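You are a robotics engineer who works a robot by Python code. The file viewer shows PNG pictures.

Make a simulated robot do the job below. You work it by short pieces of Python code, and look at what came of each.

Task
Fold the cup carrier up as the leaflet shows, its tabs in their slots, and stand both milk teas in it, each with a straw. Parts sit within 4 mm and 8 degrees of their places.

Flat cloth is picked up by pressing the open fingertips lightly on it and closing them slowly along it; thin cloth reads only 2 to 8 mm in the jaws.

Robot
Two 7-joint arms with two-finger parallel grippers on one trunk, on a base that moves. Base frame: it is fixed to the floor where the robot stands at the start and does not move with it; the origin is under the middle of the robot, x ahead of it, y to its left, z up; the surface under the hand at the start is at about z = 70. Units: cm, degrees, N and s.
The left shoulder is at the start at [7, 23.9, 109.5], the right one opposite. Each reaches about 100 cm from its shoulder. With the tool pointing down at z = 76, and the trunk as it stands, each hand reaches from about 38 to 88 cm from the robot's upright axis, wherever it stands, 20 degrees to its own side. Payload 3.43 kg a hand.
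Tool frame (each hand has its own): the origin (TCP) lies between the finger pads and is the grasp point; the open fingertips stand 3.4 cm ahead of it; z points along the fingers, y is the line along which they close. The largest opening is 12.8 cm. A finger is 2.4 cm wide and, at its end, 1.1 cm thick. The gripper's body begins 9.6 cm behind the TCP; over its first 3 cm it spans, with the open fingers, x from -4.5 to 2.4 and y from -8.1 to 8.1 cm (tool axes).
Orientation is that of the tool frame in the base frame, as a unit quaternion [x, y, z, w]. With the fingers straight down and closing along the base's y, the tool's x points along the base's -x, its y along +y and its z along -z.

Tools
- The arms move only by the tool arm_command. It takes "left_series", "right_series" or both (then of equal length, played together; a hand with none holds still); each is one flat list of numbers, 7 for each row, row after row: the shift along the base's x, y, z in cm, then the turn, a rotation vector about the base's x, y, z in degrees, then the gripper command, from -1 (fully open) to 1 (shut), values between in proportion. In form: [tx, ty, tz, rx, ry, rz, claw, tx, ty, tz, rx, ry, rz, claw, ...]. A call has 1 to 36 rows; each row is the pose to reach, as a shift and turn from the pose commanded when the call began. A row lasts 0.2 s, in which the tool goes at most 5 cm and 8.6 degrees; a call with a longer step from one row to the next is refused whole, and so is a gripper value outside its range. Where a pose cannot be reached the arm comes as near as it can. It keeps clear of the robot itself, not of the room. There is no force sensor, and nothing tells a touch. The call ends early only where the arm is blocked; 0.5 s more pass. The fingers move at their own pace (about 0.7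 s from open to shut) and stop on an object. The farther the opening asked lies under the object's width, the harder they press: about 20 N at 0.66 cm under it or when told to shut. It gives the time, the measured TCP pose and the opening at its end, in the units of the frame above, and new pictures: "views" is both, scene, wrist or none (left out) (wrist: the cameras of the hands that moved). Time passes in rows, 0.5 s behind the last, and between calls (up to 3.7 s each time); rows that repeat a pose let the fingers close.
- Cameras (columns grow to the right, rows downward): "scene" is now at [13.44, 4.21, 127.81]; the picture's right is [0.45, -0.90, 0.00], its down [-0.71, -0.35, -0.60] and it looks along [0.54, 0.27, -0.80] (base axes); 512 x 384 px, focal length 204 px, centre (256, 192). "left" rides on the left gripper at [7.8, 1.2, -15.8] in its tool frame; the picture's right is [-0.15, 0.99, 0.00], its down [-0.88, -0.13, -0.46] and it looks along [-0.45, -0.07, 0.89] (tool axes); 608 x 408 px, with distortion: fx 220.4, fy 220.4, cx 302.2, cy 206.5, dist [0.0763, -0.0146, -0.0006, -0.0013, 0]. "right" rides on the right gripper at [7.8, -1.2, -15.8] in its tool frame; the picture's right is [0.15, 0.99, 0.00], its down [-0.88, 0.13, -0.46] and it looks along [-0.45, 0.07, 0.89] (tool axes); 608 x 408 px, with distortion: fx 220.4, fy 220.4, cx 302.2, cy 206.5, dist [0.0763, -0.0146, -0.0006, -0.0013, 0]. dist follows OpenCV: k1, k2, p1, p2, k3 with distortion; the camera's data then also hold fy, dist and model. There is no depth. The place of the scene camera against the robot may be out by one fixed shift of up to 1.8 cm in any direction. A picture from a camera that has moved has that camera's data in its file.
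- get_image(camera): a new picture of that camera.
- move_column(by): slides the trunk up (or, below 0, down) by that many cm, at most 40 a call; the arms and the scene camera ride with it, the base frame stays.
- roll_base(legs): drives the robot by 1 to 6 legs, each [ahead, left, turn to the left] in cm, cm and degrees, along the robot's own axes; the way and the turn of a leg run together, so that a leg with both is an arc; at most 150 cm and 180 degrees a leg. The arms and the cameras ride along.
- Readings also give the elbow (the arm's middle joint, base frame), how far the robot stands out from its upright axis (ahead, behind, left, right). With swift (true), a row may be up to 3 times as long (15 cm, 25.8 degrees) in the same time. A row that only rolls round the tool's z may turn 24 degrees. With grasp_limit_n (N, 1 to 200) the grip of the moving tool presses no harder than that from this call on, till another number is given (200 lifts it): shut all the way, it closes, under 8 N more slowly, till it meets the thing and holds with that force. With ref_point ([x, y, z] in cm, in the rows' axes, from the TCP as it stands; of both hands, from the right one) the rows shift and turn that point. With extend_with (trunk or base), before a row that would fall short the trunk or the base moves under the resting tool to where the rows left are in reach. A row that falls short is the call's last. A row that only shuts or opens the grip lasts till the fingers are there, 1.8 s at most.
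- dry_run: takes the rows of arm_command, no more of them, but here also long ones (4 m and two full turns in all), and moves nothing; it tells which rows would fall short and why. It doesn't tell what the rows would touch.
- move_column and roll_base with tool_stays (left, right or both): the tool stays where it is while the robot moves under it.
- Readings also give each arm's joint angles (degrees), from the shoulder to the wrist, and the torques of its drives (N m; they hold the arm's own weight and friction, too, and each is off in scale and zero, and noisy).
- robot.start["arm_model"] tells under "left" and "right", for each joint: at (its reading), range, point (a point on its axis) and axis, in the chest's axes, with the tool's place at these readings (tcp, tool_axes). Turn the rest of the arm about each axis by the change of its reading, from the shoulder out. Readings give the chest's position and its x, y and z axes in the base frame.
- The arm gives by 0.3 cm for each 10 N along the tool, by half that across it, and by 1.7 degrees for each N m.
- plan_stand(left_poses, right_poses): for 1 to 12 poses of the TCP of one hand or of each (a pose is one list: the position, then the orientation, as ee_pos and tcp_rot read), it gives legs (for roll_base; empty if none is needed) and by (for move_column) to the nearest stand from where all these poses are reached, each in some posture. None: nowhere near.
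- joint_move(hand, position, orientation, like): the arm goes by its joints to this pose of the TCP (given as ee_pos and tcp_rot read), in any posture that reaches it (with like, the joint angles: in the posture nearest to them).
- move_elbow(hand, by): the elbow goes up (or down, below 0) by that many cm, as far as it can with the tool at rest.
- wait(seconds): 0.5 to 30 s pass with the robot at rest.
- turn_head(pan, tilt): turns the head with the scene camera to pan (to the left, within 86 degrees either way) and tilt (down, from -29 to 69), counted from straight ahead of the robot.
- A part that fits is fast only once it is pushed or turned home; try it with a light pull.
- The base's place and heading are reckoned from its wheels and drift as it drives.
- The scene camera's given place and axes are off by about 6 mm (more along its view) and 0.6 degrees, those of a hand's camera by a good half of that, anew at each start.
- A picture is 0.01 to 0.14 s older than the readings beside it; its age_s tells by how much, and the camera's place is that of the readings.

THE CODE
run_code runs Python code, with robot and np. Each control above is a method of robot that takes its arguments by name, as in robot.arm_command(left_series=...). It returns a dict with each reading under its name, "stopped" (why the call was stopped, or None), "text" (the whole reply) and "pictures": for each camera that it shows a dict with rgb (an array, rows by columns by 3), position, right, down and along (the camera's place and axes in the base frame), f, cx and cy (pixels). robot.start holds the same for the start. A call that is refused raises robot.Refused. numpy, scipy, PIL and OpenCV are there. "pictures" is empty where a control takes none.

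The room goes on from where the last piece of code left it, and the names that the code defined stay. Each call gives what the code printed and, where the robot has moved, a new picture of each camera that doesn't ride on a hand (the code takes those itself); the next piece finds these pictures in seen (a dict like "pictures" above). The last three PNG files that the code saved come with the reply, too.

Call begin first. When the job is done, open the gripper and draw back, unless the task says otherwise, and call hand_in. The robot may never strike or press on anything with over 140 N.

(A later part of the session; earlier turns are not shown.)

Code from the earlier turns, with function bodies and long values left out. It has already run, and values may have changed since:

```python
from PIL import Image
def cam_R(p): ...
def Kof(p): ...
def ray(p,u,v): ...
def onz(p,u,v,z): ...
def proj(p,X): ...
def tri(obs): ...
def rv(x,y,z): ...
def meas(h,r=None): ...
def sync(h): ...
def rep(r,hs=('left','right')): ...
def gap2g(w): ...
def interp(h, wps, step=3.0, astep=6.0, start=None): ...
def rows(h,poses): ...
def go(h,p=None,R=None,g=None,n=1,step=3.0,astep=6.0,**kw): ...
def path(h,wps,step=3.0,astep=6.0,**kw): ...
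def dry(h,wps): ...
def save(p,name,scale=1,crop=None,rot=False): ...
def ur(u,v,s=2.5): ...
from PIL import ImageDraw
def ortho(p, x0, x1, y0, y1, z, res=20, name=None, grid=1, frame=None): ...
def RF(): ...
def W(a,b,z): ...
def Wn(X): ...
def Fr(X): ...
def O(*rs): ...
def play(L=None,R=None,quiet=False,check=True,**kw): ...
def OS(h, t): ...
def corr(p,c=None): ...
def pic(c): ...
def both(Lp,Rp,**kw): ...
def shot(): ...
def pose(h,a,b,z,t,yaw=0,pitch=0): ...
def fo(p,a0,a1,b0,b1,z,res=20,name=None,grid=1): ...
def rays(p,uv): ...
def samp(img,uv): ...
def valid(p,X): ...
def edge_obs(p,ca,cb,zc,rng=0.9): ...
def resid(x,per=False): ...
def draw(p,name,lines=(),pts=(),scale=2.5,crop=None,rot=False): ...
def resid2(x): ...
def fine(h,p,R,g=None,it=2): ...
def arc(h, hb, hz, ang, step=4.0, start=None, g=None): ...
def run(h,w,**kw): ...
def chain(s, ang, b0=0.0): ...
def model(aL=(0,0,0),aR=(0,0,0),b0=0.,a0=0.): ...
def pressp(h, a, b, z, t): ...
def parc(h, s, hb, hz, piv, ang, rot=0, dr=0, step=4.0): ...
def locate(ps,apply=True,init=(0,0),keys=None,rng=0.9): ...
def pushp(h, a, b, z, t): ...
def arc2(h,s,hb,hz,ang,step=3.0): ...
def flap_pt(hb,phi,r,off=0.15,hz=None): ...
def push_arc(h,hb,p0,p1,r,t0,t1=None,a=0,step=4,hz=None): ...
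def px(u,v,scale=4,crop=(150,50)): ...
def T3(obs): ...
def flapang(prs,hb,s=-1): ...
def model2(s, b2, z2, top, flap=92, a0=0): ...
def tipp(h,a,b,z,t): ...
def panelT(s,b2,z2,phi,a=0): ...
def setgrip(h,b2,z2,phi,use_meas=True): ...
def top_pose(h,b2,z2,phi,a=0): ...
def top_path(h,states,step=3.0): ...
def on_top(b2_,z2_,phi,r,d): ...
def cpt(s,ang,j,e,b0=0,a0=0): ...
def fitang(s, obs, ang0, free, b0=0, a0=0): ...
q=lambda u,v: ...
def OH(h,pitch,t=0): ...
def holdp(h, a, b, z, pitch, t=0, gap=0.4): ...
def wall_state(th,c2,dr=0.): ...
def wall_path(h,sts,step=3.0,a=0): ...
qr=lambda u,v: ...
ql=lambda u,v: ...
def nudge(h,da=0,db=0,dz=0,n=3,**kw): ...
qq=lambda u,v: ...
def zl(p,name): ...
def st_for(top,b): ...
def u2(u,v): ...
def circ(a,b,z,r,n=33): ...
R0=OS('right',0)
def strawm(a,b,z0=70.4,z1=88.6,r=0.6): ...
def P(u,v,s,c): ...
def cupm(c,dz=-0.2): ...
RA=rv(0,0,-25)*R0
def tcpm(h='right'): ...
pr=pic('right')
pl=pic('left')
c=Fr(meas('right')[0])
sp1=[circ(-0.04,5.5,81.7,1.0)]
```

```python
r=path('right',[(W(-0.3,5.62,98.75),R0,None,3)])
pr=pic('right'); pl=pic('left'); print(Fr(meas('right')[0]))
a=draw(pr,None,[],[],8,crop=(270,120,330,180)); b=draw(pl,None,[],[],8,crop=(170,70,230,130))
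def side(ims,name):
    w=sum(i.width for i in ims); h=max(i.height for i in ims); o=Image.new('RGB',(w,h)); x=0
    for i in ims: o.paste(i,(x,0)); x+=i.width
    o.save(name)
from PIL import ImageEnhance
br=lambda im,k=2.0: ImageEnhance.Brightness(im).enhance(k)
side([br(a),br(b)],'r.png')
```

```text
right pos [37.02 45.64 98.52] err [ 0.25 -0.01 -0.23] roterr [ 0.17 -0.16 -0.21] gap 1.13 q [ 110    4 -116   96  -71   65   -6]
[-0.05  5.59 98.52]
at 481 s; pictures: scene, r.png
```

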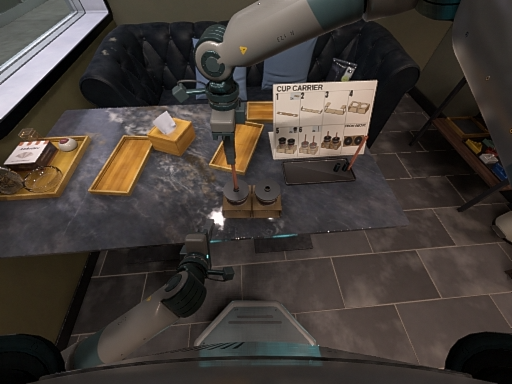

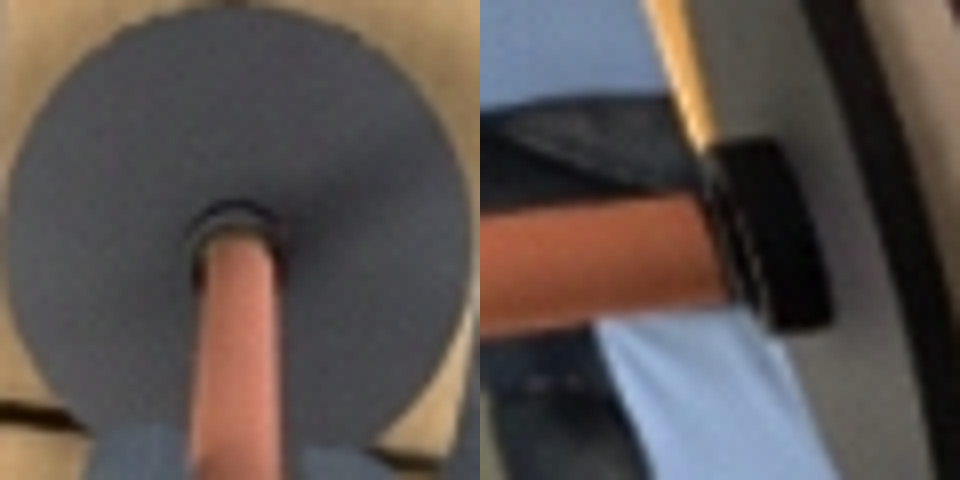

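```python
r=path('right',[(W(-0.32,5.54,98.75),R0,None,2),(W(-0.32,5.54,96.6),R0,None,8)])
pr=pic('right'); pl=pic('left'); print(Fr(meas('right')[0]))
a=draw(pr,None,[],[],8,crop=(270,120,330,230)); b=draw(pl,None,[],[],8,crop=(150,50,240,160))
side([br(a),br(b)],'r.png')
```

```text
right pos [36.8  45.44 96.55] err [ 0.05 -0.13 -0.05] roterr [ 0.33 -0.15 -0.21] gap 1.13 q [ 108    4 -117   96  -73   64   -5]
[-0.28  5.41 96.55]
at 483 s; pictures: scene, r.png
```

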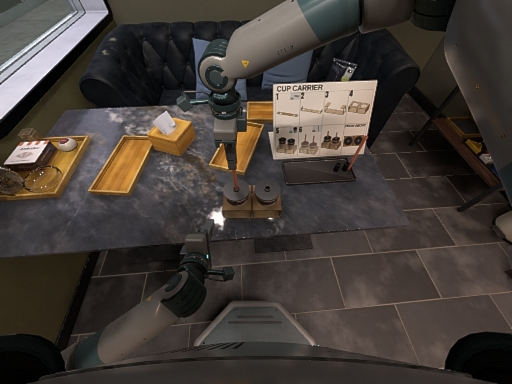

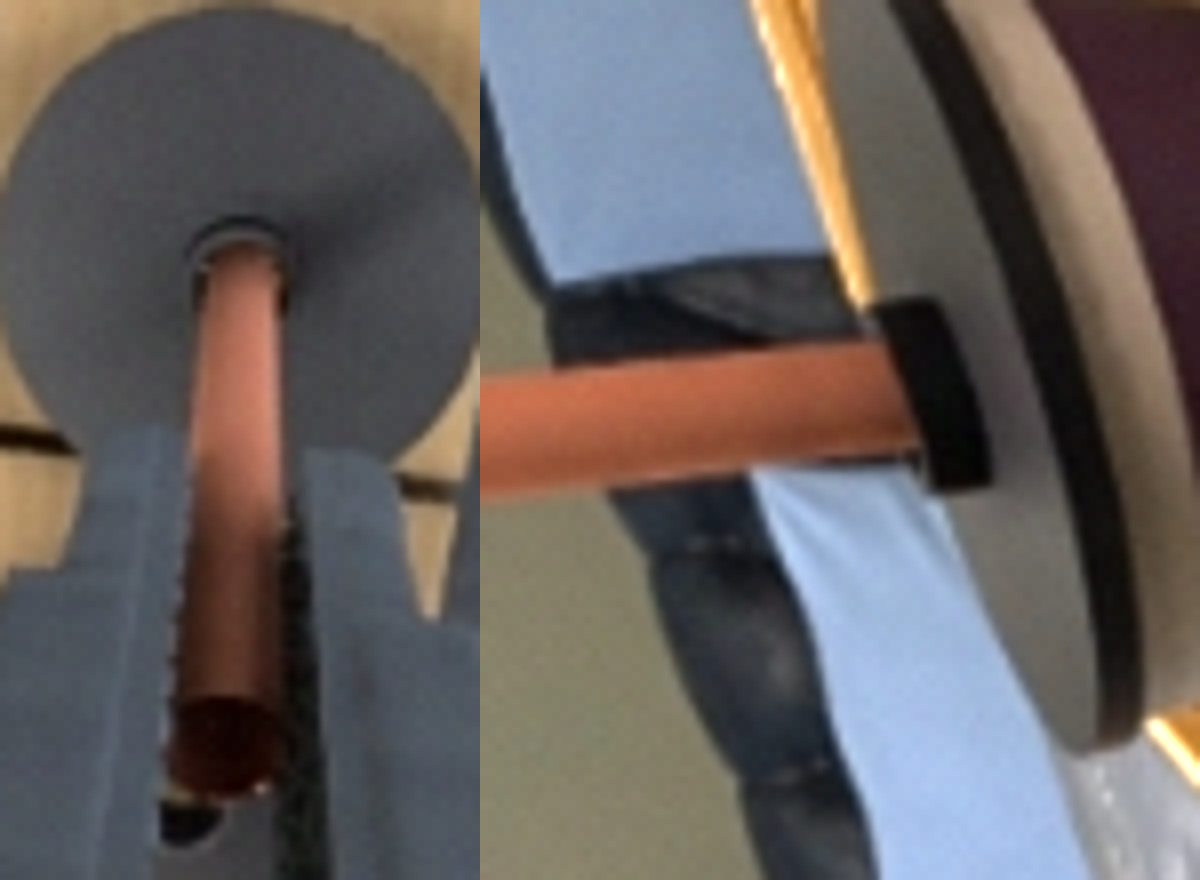

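```python
ims=[]
for z,n in ((92.5,8),(88.6,8)):
    r=path('right',[(W(-0.3,5.58,z),R0,None,n)])
    pr=pic('right'); pl=pic('left'); print(Fr(meas('right')[0]))
    ims.append(br(draw(pr,None,[],[],6,crop=(260,120,340,240))))
ims.append(br(draw(pl,None,[],[],4,crop=(110,20,260,200))))
side(ims,'r.png')
```

```text
right pos [36.9  45.55 92.3 ] err [ 0.13 -0.06 -0.2 ] roterr [ 0.17 -0.16 -0.21] gap 1.13 q [ 105    2 -120   95  -76   60   -4]
[-0.18  5.51 92.3 ]
right pos [36.92 45.65 88.42] err [ 0.15  0.04 -0.18] roterr [ 0.17 -0.16 -0.21] gap 1.13 q [ 102    1 -122   94  -79   58   -3]
[-0.15  5.61 88.42]
at 487 s; pictures: scene, r.png
```

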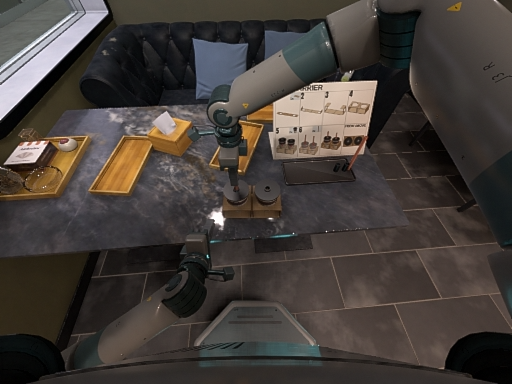

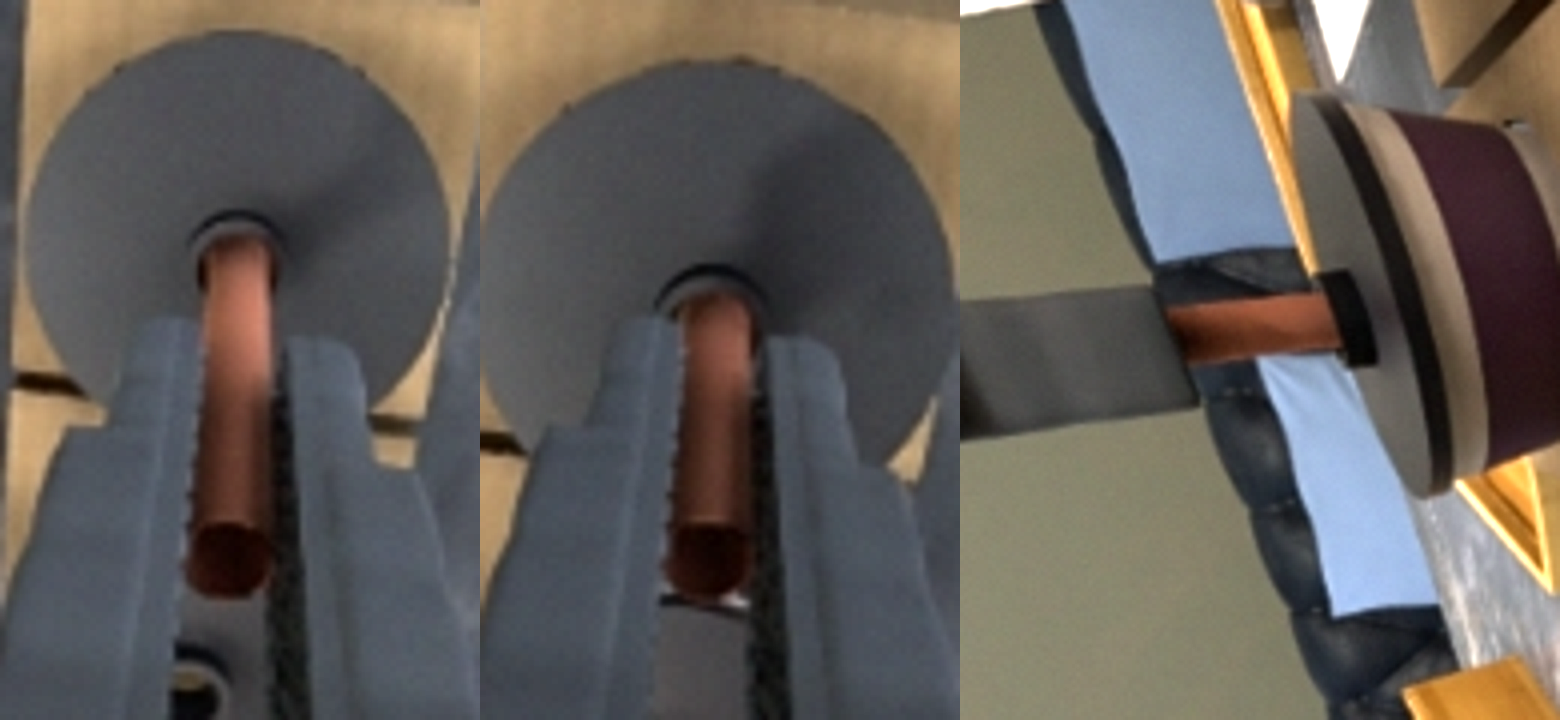

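```python
ims=[]
for z in (88.2,87.9,87.6,87.3,87.0):
    r=go('right',W(-0.3,5.58,z),R0,None,n=2,quiet=True)
    pr=pic('right'); c=Fr(meas('right')[0]); print(z,np.round(c,2),r['right_joint torques'])
    ims.append(br(draw(pr,None,[],[],8,crop=(280,150,320,240))))
    if c[2]-z>0.15: break
side(ims,'r.png')
```

```text
88.2 [-0.21  5.56 88.01] [30.4, 0.8, 10.07, -3.6, 0.01, -0.19, -0.28]
87.9 [-0.09  5.51 87.62] [29.44, 0.91, 10.32, -3.85, 0.04, -0.24, -0.12]
87.6 [-0.14  5.55 87.49] [29.75, 0.68, 10.3, -2.84, -0.03, -0.06, -0.28]
87.3 [-0.23  5.52 87.35] [28.83, 1.71, 9.48, -3.19, 0.01, -0.06, -0.23]
87.0 [-0.15  5.58 87.18] [25.01, 0.17, 7.46, -2.47, 0.05, -0.01, -0.3]
at 491 s; pictures: scene, r.png
```

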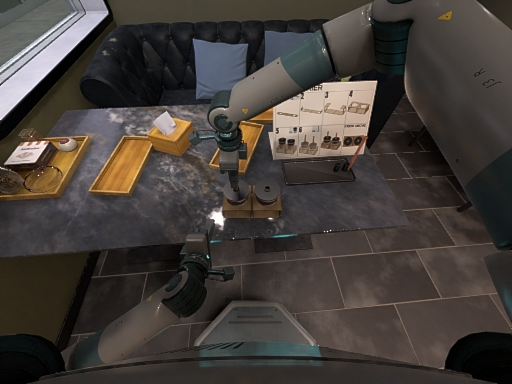

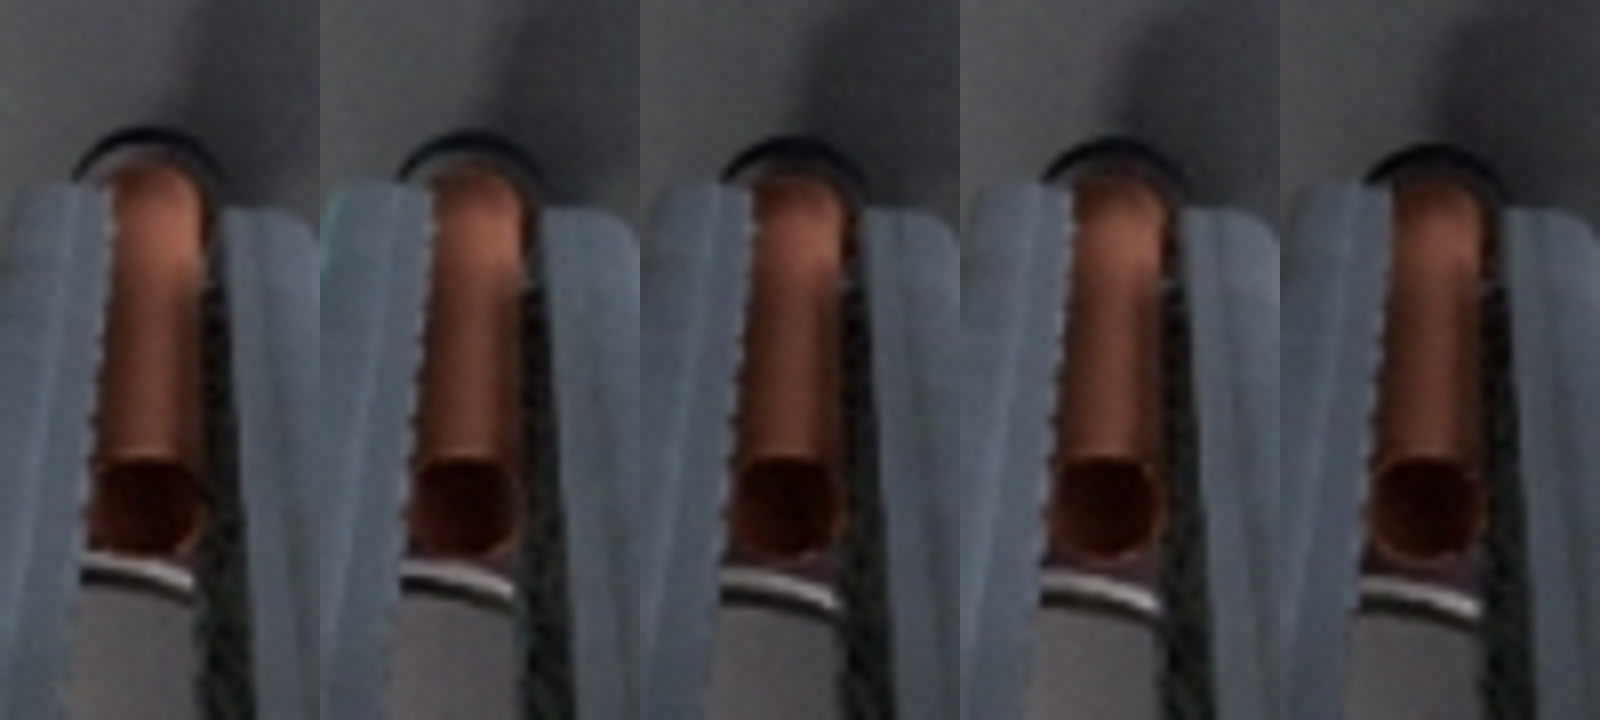

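```python
go('right',W(-0.3,5.58,87.3),R0,None,n=2)
go('right',None,None,gap2g(3.4),n=5)
r=path('right',[(W(-0.3,5.58,95),R0,None,6),(W(-0.2,-2.2,95),R0,None,5)])
pr=pic('right'); pl=pic('left')
save(pr,'r.png',4,crop=(200,20,400,250))
draw(pl,'l.png',[[W(0,5.5,70.5),W(0,5.5,89)],circ(0,5.5,89,0.56)],[],4,crop=(80,0,360,220))
PR3=pr; PL3=pl
```

```text
right pos [36.91 45.63 87.17] err [ 0.14  0.02 -0.13] roterr [ 0.17 -0.16 -0.21] gap 1.15 q [ 100    1 -122   93  -80   58   -3]
right pos [36.93 45.43 87.1 ] err [ 0.16 -0.18 -0.2 ] roterr [ 0.1  -0.4  -0.12] gap 3.45 q [ 100    1 -122   94  -81   58   -3]
right pos [37.49 37.63 94.73] err [ 0.06 -0.23 -0.27] roterr [ 0.26 -0.4  -0.12] gap 3.45 q [ 109   12 -121  104  -77   60   -6]
at 496 s; pictures: scene, r.png, l.png
```

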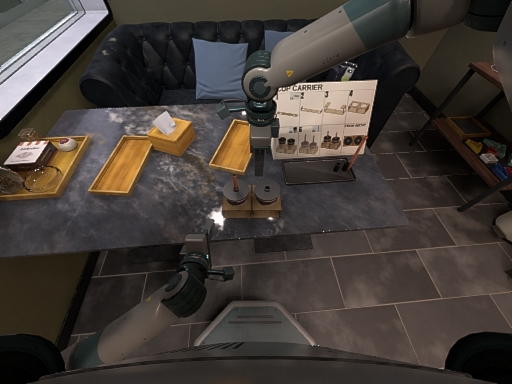

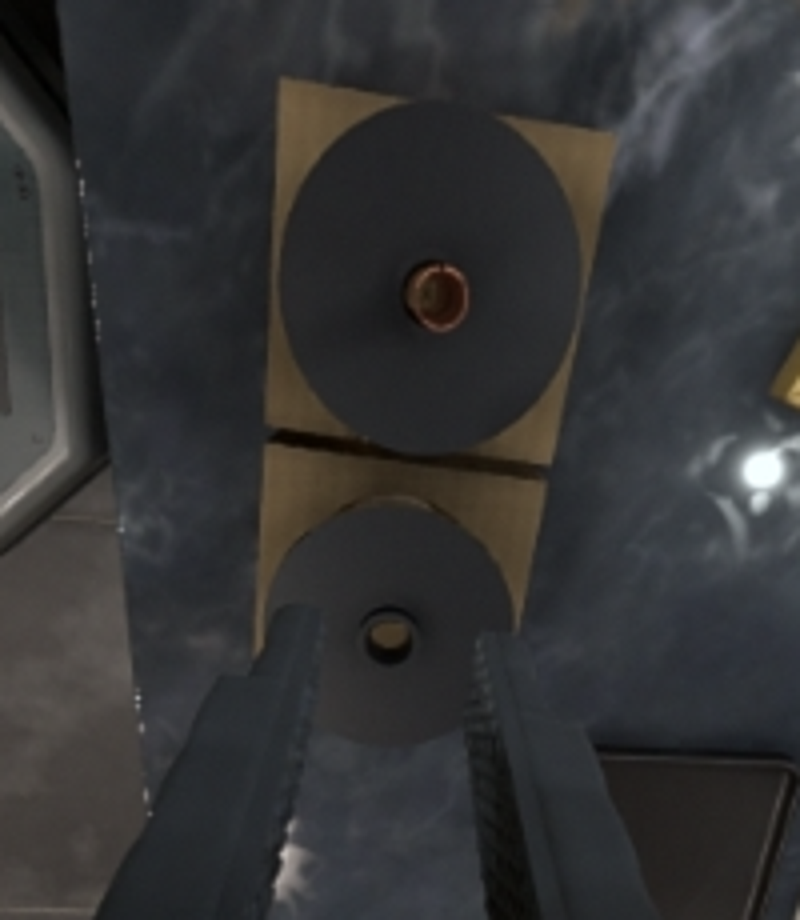

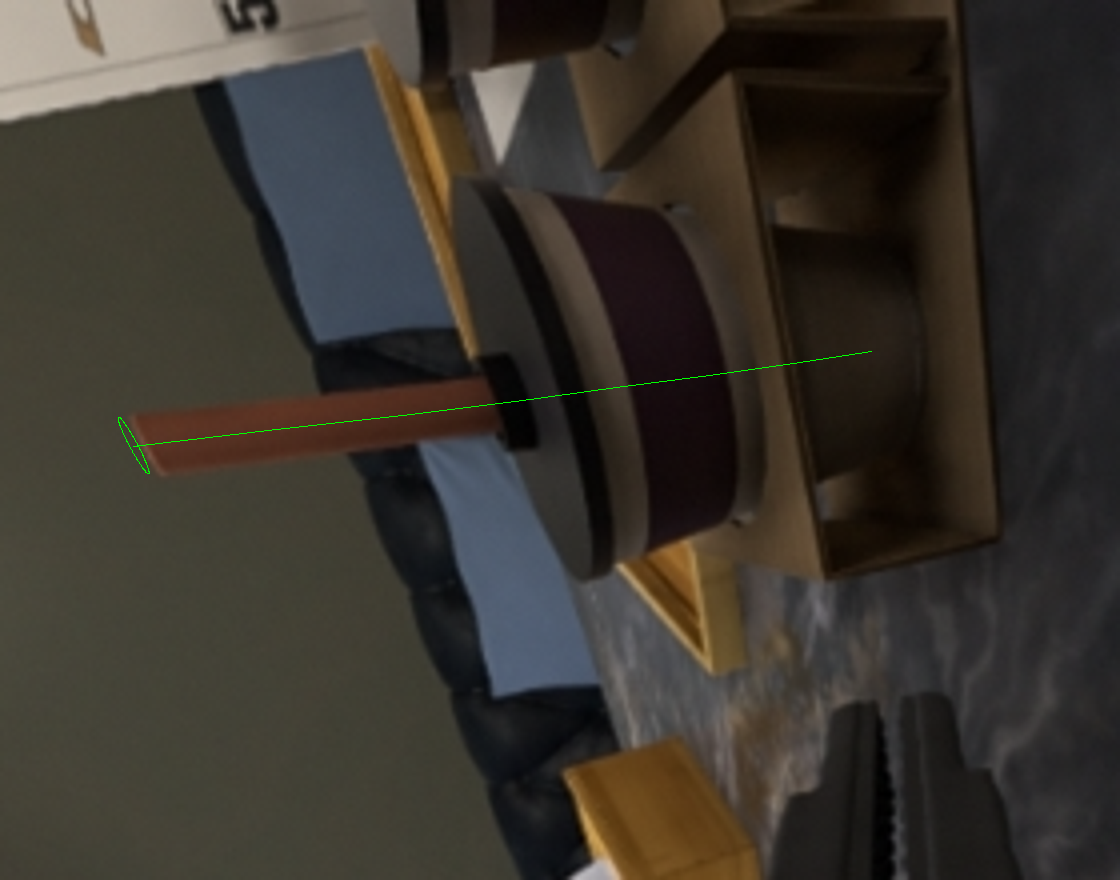

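```python
r=path('right',[(W(2,-10,97),R0,gap2g(4),4),(W(18.55,-41.2,97),R0,gap2g(4),13),(W(18.55,-41.2,93.6),R0,gap2g(4),4)])
nudge('left',0,-10.8,0,n=6)
pr=pic('right'); c=Fr(meas('right')[0]); print(c)
draw(pr,'r.png',strawm(18.62,-41.4,z1=88.8,r=0.56)[:2]+tcpm(),[W(c[0],c[1],88.8)],5,crop=(210,90,400,280))
```

```text
right pos [59.02  0.11 93.36] err [ 0.11 -0.19 -0.24] roterr [ 0.09 -0.24 -0.05] gap 3.99 q [ 101   39 -122   65  -71   71  -69]
left pos [24.1  41.62 78.69] err [ 0.1   0.01 -0.09] roterr [-0.42  0.07 -0.13] gap 0.35 q [ -5  14 -58 129 -46 -78 144]
[ 18.67 -41.41  93.3 ]
at 504 s; pictures: scene, r.png
```

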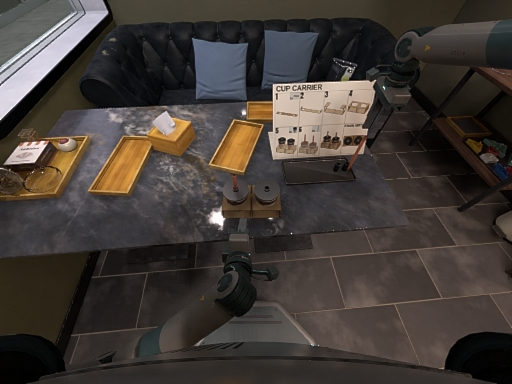

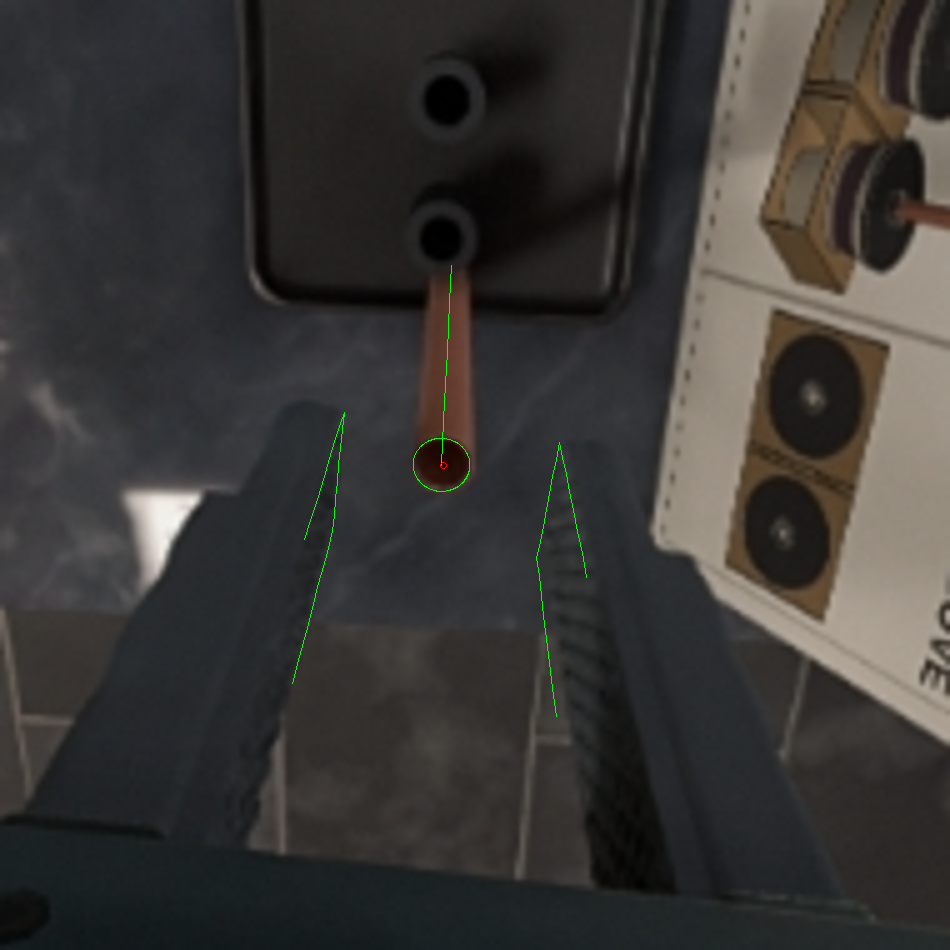

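```python
r=path('right',[(W(18.5,-41.17,87.3),R0,gap2g(3.4),8)])
pr=pic('right'); print(Fr(meas('right')[0]))
im=draw(pr,None,[],[],5,crop=(210,110,400,300)); d=ImageDraw.Draw(im)
d.ellipse([441-37,515-33,441+37,515+33],outline=(0,255,0)); d.ellipse([449-3,215-3,449+3,215+3],outline=(0,255,0)); im.save('r.png')
```

```text
right pos [59.    0.21 87.06] err [ 0.14 -0.11 -0.24] roterr [ 0.32  0.17 -0.12] gap 3.4 q [  95   38 -122   62  -72   66  -70]
[ 18.63 -41.29  87.06]
at 506 s; pictures: scene, r.png
```

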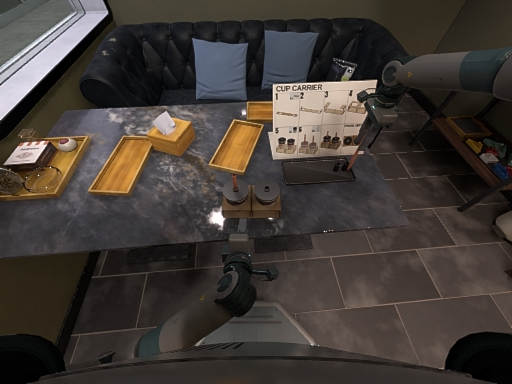

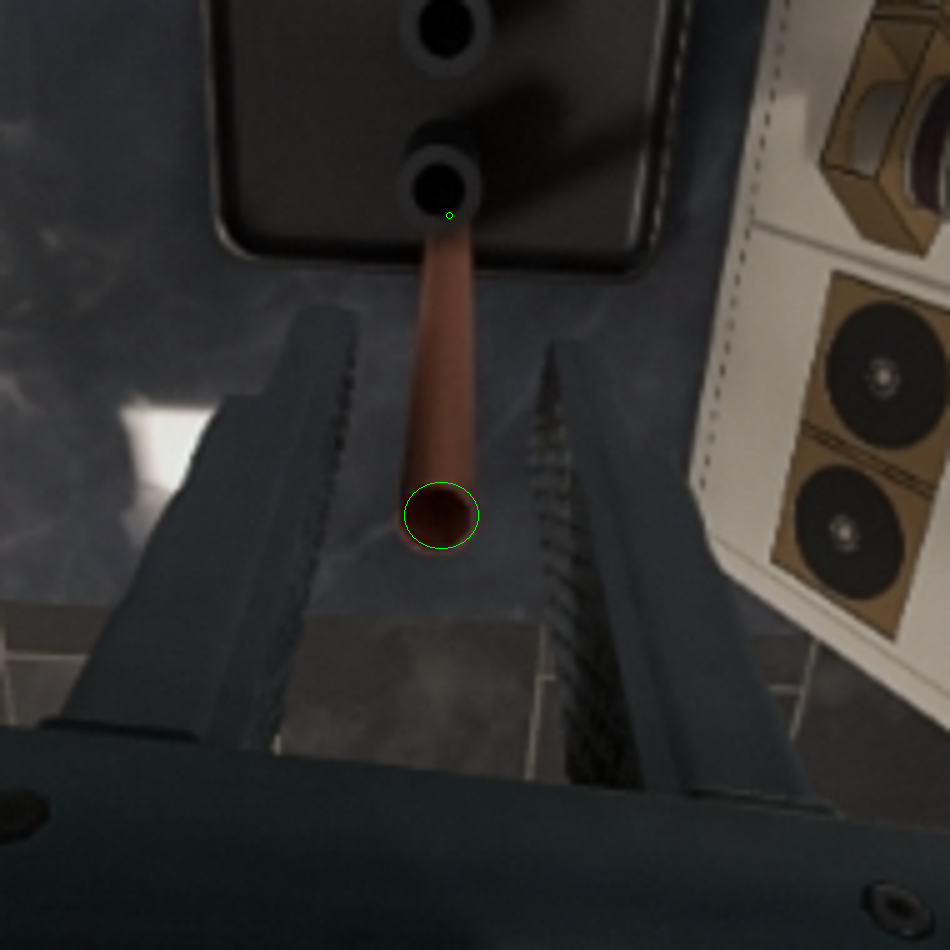

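```python
nudge('right',-0.05,-0.03,0)
go('right',None,None,gap2g(1.8),n=6,grasp_limit_n=5)
go('right',None,None,gap2g(0.4),n=8,grasp_limit_n=5)
c=Fr(meas('right')[0]); print(c); zgB=c[2]
nudge('right',0,0,5.5,n=7)
pr=pic('right')
im=draw(pr,None,[],[],5,crop=(210,110,400,300)); d=ImageDraw.Draw(im)
d.ellipse([441-37,515-33,441+37,515+33],outline=(0,255,0)); d.ellipse([449-3,215-3,449+3,215+3],outline=(0,255,0)); im.save('r.png')
```

```text
right pos [59.    0.06 87.15] err [ 0.19 -0.23 -0.15] roterr [ 0.32  0.17 -0.12] gap 3.4 q [  95   38 -122   63  -72   66  -70]
right pos [59.02  0.05 87.19] err [ 0.21 -0.24 -0.11] roterr [ 0.08 -0.08 -0.05] gap 1.94 q [  95   38 -123   63  -72   66  -69]
right pos [59.03  0.21 87.21] err [ 0.22 -0.08 -0.09] roterr [ 0.24  0.09 -0.12] gap 1.16 q [  95   38 -122   63  -72   66  -70]
[ 18.66 -41.3   87.21]
right pos [59.09  0.12 92.51] err [ 0.28 -0.17 -0.29] roterr [ 0.16  0.01 -0.12] gap 1.16 q [ 100   39 -123   65  -71   70  -69]
at 513 s; pictures: scene, r.png
```

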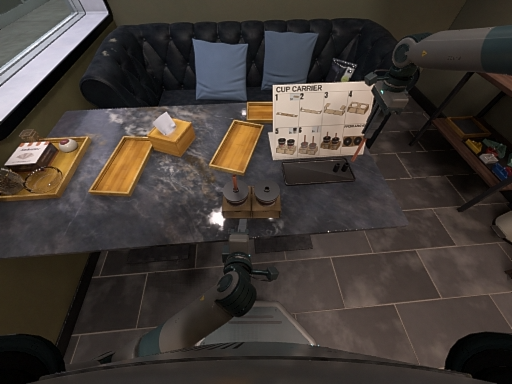

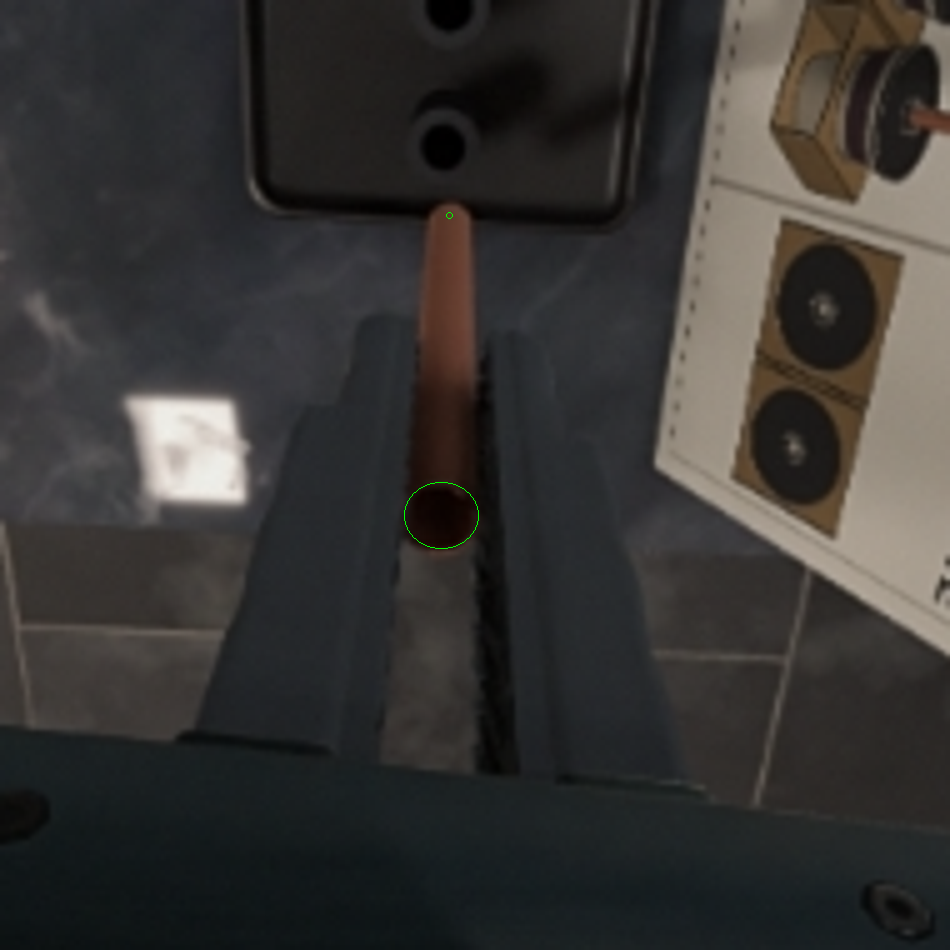

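```python
r=path('right',[(W(18.4,-41,101.5),R0,None,5),(W(-0.25,-5.1,101.5),R0,None,18),(W(-0.25,-5.1,99.3),R0,None,4)])
pr=pic('right'); pl=pic('left'); print(Fr(meas('right')[0]))
a=draw(pr,None,[],[],8,crop=(270,120,330,200)); b=draw(pl,None,[],[],8,crop=(150,55,240,145))
side([br(a),br(b,1.5)],'r.png')
```

```text
right pos [37.82 34.9  99.32] err [ 0.24 -0.06  0.02] roterr [ 0.08  0.08 -0.12] gap 1.16 q [ 113   17 -120  106  -73   63  -10]
[-0.02 -5.18 99.32]
at 519 s; pictures: scene, r.png
```

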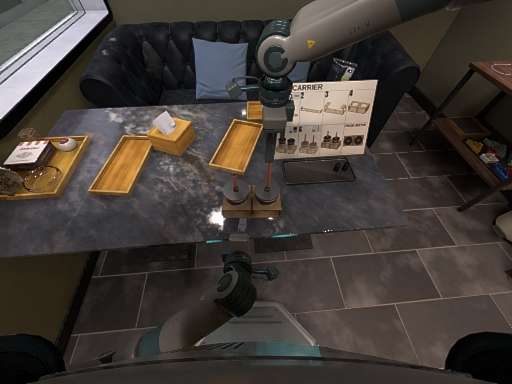

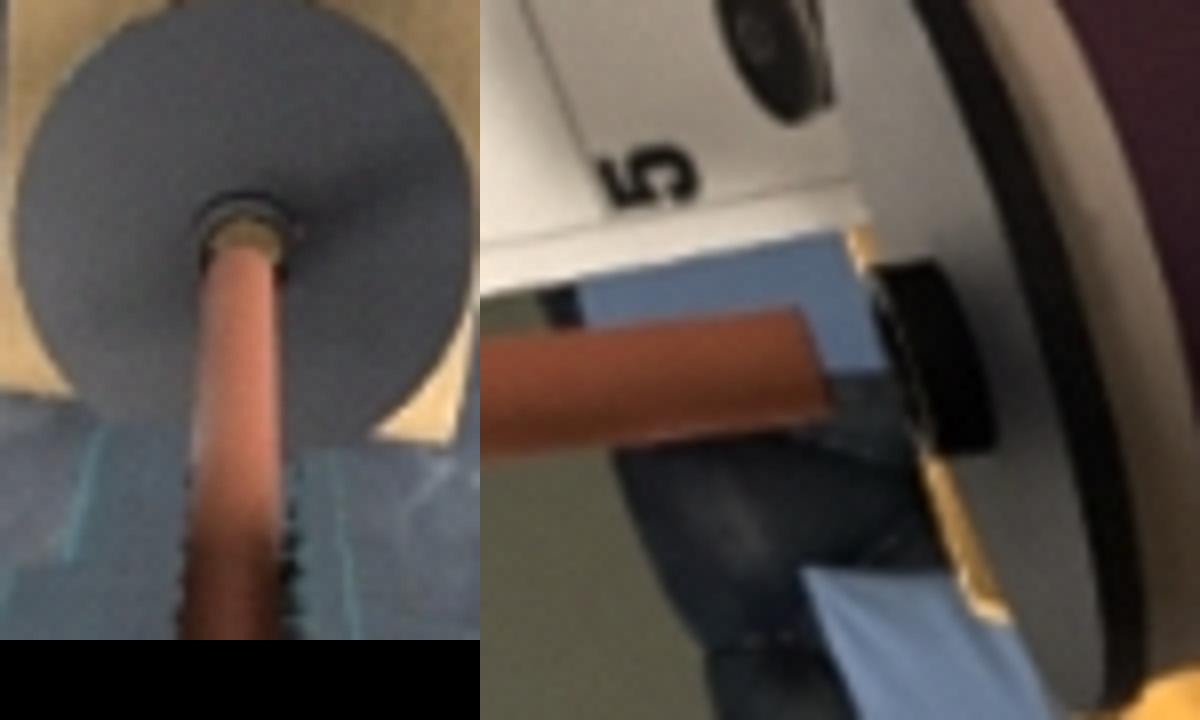

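```python
r=path('right',[(W(-0.17,-5.02,98.75),R0,None,4)])
pr=pic('right'); pl=pic('left'); print(Fr(meas('right')[0]))
a=draw(pr,None,[],[],8,crop=(270,120,330,200)); b=draw(pl,None,[],[],8,crop=(150,55,240,145))
side([br(a),br(b,1.5)],'r.png')
```

```text
right pos [37.86 35.04 98.55] err [ 0.2  -0.01 -0.2 ] roterr [ 0.08  0.08 -0.05] gap 1.16 q [ 113   16 -120  106  -74   63   -9]
[ 0.03 -5.04 98.55]
at 520 s; pictures: scene, r.png
```

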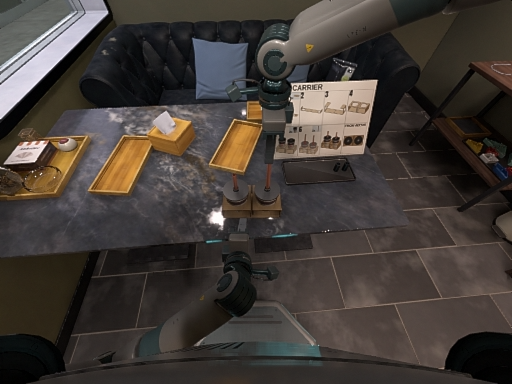

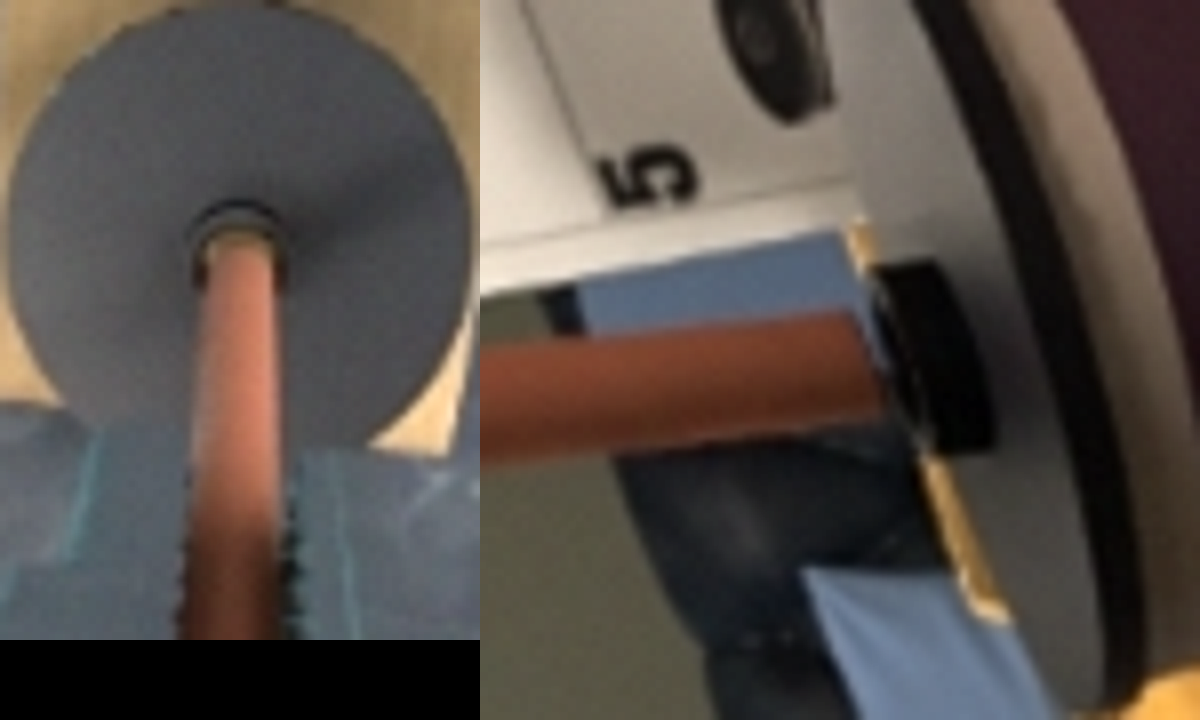

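```python
r=path('right',[(W(-0.17,-5.02,96.6),R0,None,8)])
pr=pic('right'); pl=pic('left'); print(Fr(meas('right')[0]))
a=draw(pr,None,[],[],8,crop=(270,120,330,230)); b=draw(pl,None,[],[],8,crop=(150,50,240,160))
side([br(a),br(b,1.5)],'r.png')
```

```text
right pos [37.81 35.03 96.58] err [ 0.15 -0.02 -0.02] roterr [ 0.08  0.08 -0.05] gap 1.16 q [ 112   16 -122  106  -75   60   -8]
[-0.02 -5.05 96.58]
at 522 s; pictures: scene, r.png
```

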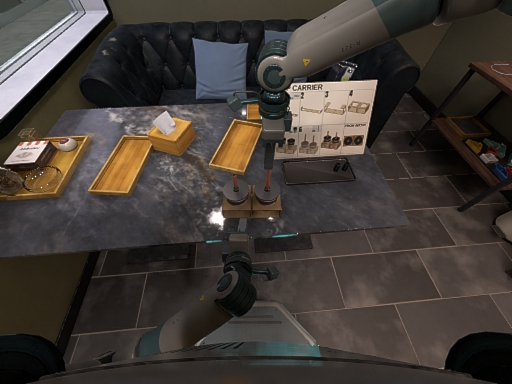

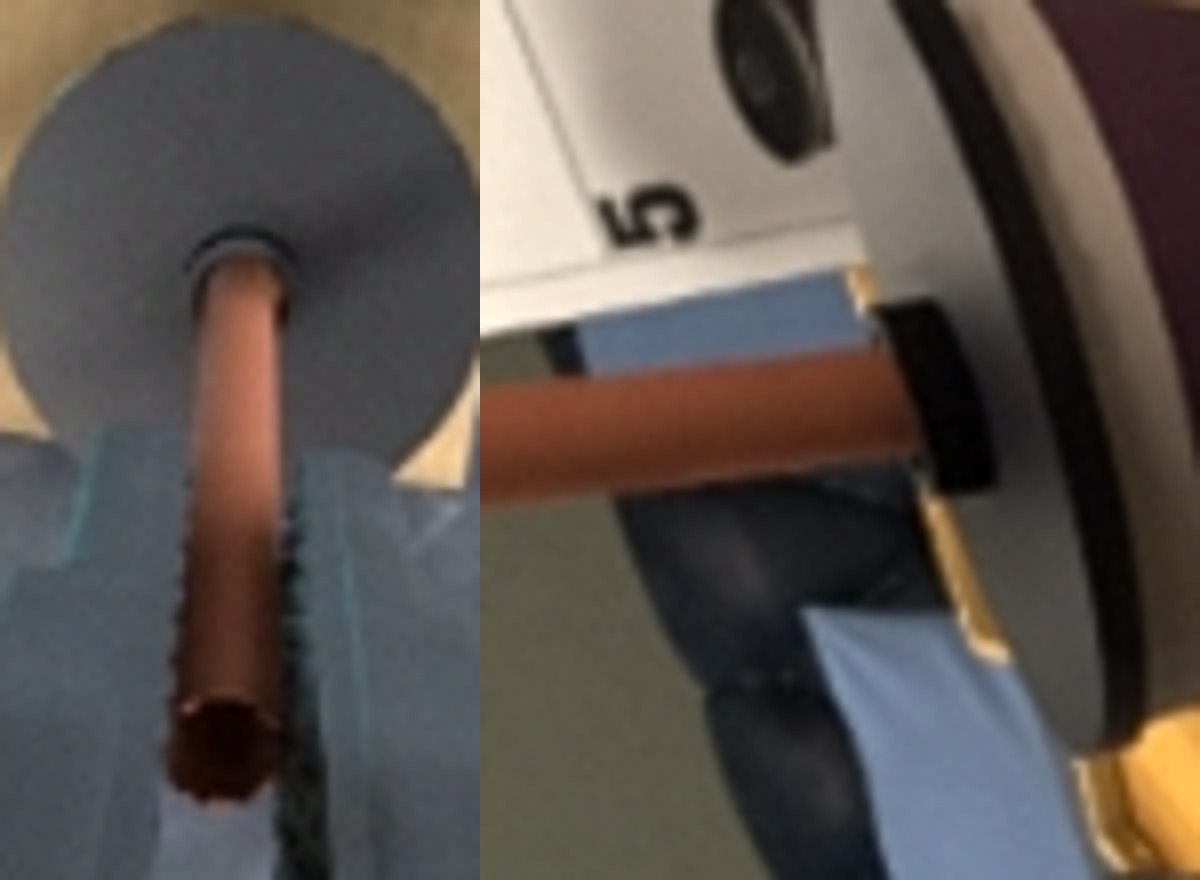

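```python
r=path('right',[(W(-0.19,-5.04,88.3),R0,None,16)])
ims=[]
for z in (87.9,87.6,87.3,87.05):
    r=go('right',W(-0.19,-5.04,z),R0,None,n=2,quiet=True)
    pr=pic('right'); c=Fr(meas('right')[0]); print(z,np.round(c,2),r['right_joint torques'])
    ims.append(br(draw(pr,None,[],[],8,crop=(280,150,320,240))))
    if c[2]-z>0.15: break
pl=pic('left')
ims.append(br(draw(pl,None,[],[],4,crop=(110,20,260,200)),1.5))
side(ims,'r.png')
```

```text
right pos [37.79 34.92 88.23] err [ 0.15 -0.11 -0.07] roterr [ 0.16  0.01 -0.05] gap 1.16 q [ 104   13 -126  104  -83   55   -5]
87.9 [-0.17 -5.29 87.53] [29.48, 0.92, 8.57, -2.45, 0.25, 0.08, -0.17]
87.6 [-0.04 -5.08 87.33] [29.7, 0.54, 9.87, -2.58, 0.23, -0.03, -0.23]
87.3 [-0.07 -5.15 87.28] [25.77, 0.98, 8.02, -2.83, 0.24, -0.03, -0.3]
87.05 [-0.05 -5.11 87.27] [24.44, -0.21, 6.84, -2.98, 0.11, -0.17, -0.32]
at 529 s; pictures: scene, r.png
```

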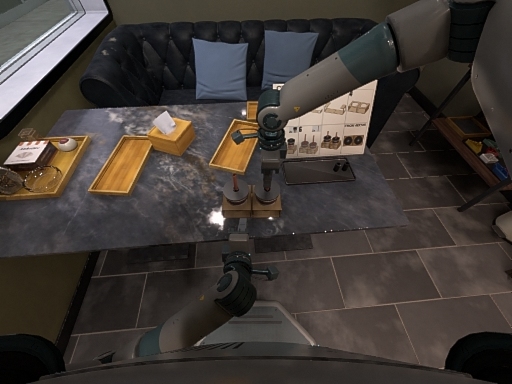

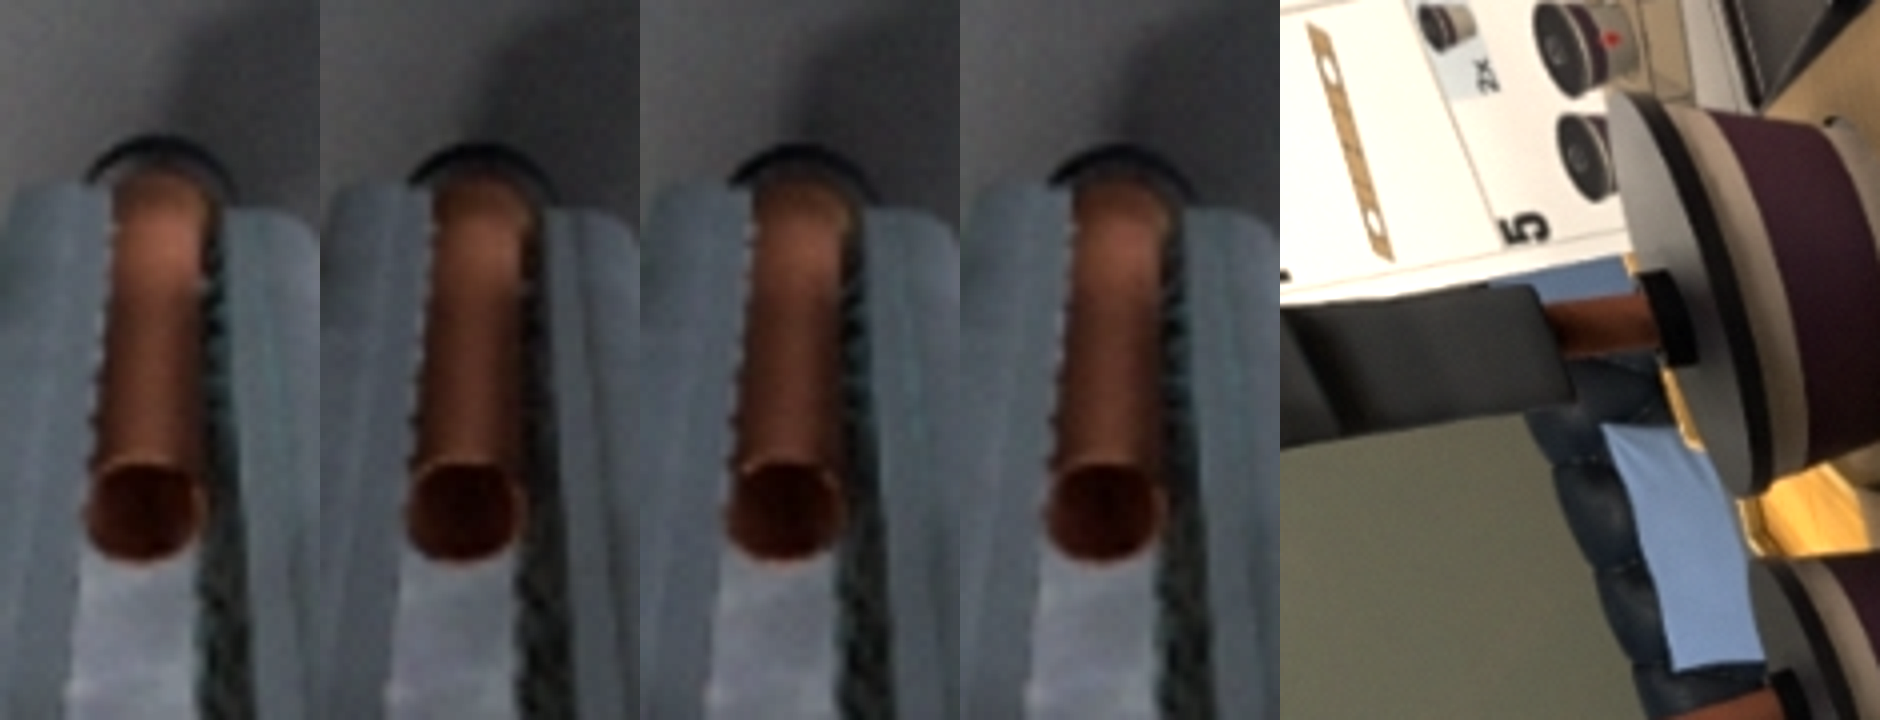

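```python
go('right',W(-0.15,-5.06,87.4),R0,None,n=2)
go('right',None,None,gap2g(3.4),n=5)
r=path('right',[(W(-0.15,-5.06,95.5),R0,None,6),(W(-0.15,-12.9,95.5),R0,gap2g(10),5)])
pr=pic('right'); PR4=pr
save(pr,'r.png',4,crop=(200,0,400,230))
r=path('right',[(W(-0.15,-7.7,100),R0,gap2g(12),5)])
PR5=pic('right'); save(PR5,'r2.png',5,crop=(210,10,400,220))
nudge('left',-1.5,5.5,0.5,n=4)
pl=pic('left'); PL4=pl
im=draw(pl,None,[[W(0,5.5,70.5),W(0,5.5,89)],[W(0,-5.25,70.5),W(0,-5.25,89)]],[],4,crop=(80,0,360,280)); br(im,1.4).rotate(-90,expand=True).save('l.png')
```

```text
right pos [37.87 35.03 87.31] err [ 0.19  0.02 -0.09] roterr [ 0.08  0.08 -0.12] gap 1.16 q [ 104   13 -127  104  -84   55   -5]
right pos [37.83 34.99 87.17] err [ 0.15 -0.02 -0.23] roterr [ 0.1  -0.4   0.04] gap 3.43 q [ 104   13 -127  104  -84   54   -5]
right pos [38.46 26.93 95.25] err [ 0.22 -0.26 -0.25] roterr [ 0.34 -0.31  0.04] gap 9.96 q [ 112   25 -126  111  -79   59  -12]
right pos [38.09 32.37 99.88] err [ 0.22 -0.01 -0.12] roterr [-0.08 -0.08 -0.12] gap 12.04 q [ 114   20 -121  108  -73   63  -11]
left pos [22.02 47.12 79.39] err [-0.1   0.13  0.11] roterr [-0.42  0.07 -0.13] gap 0.35 q [ -8  22 -56 135 -44 -77 146]
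at 538 s; pictures: scene, r.png, r2.png, l.png
```

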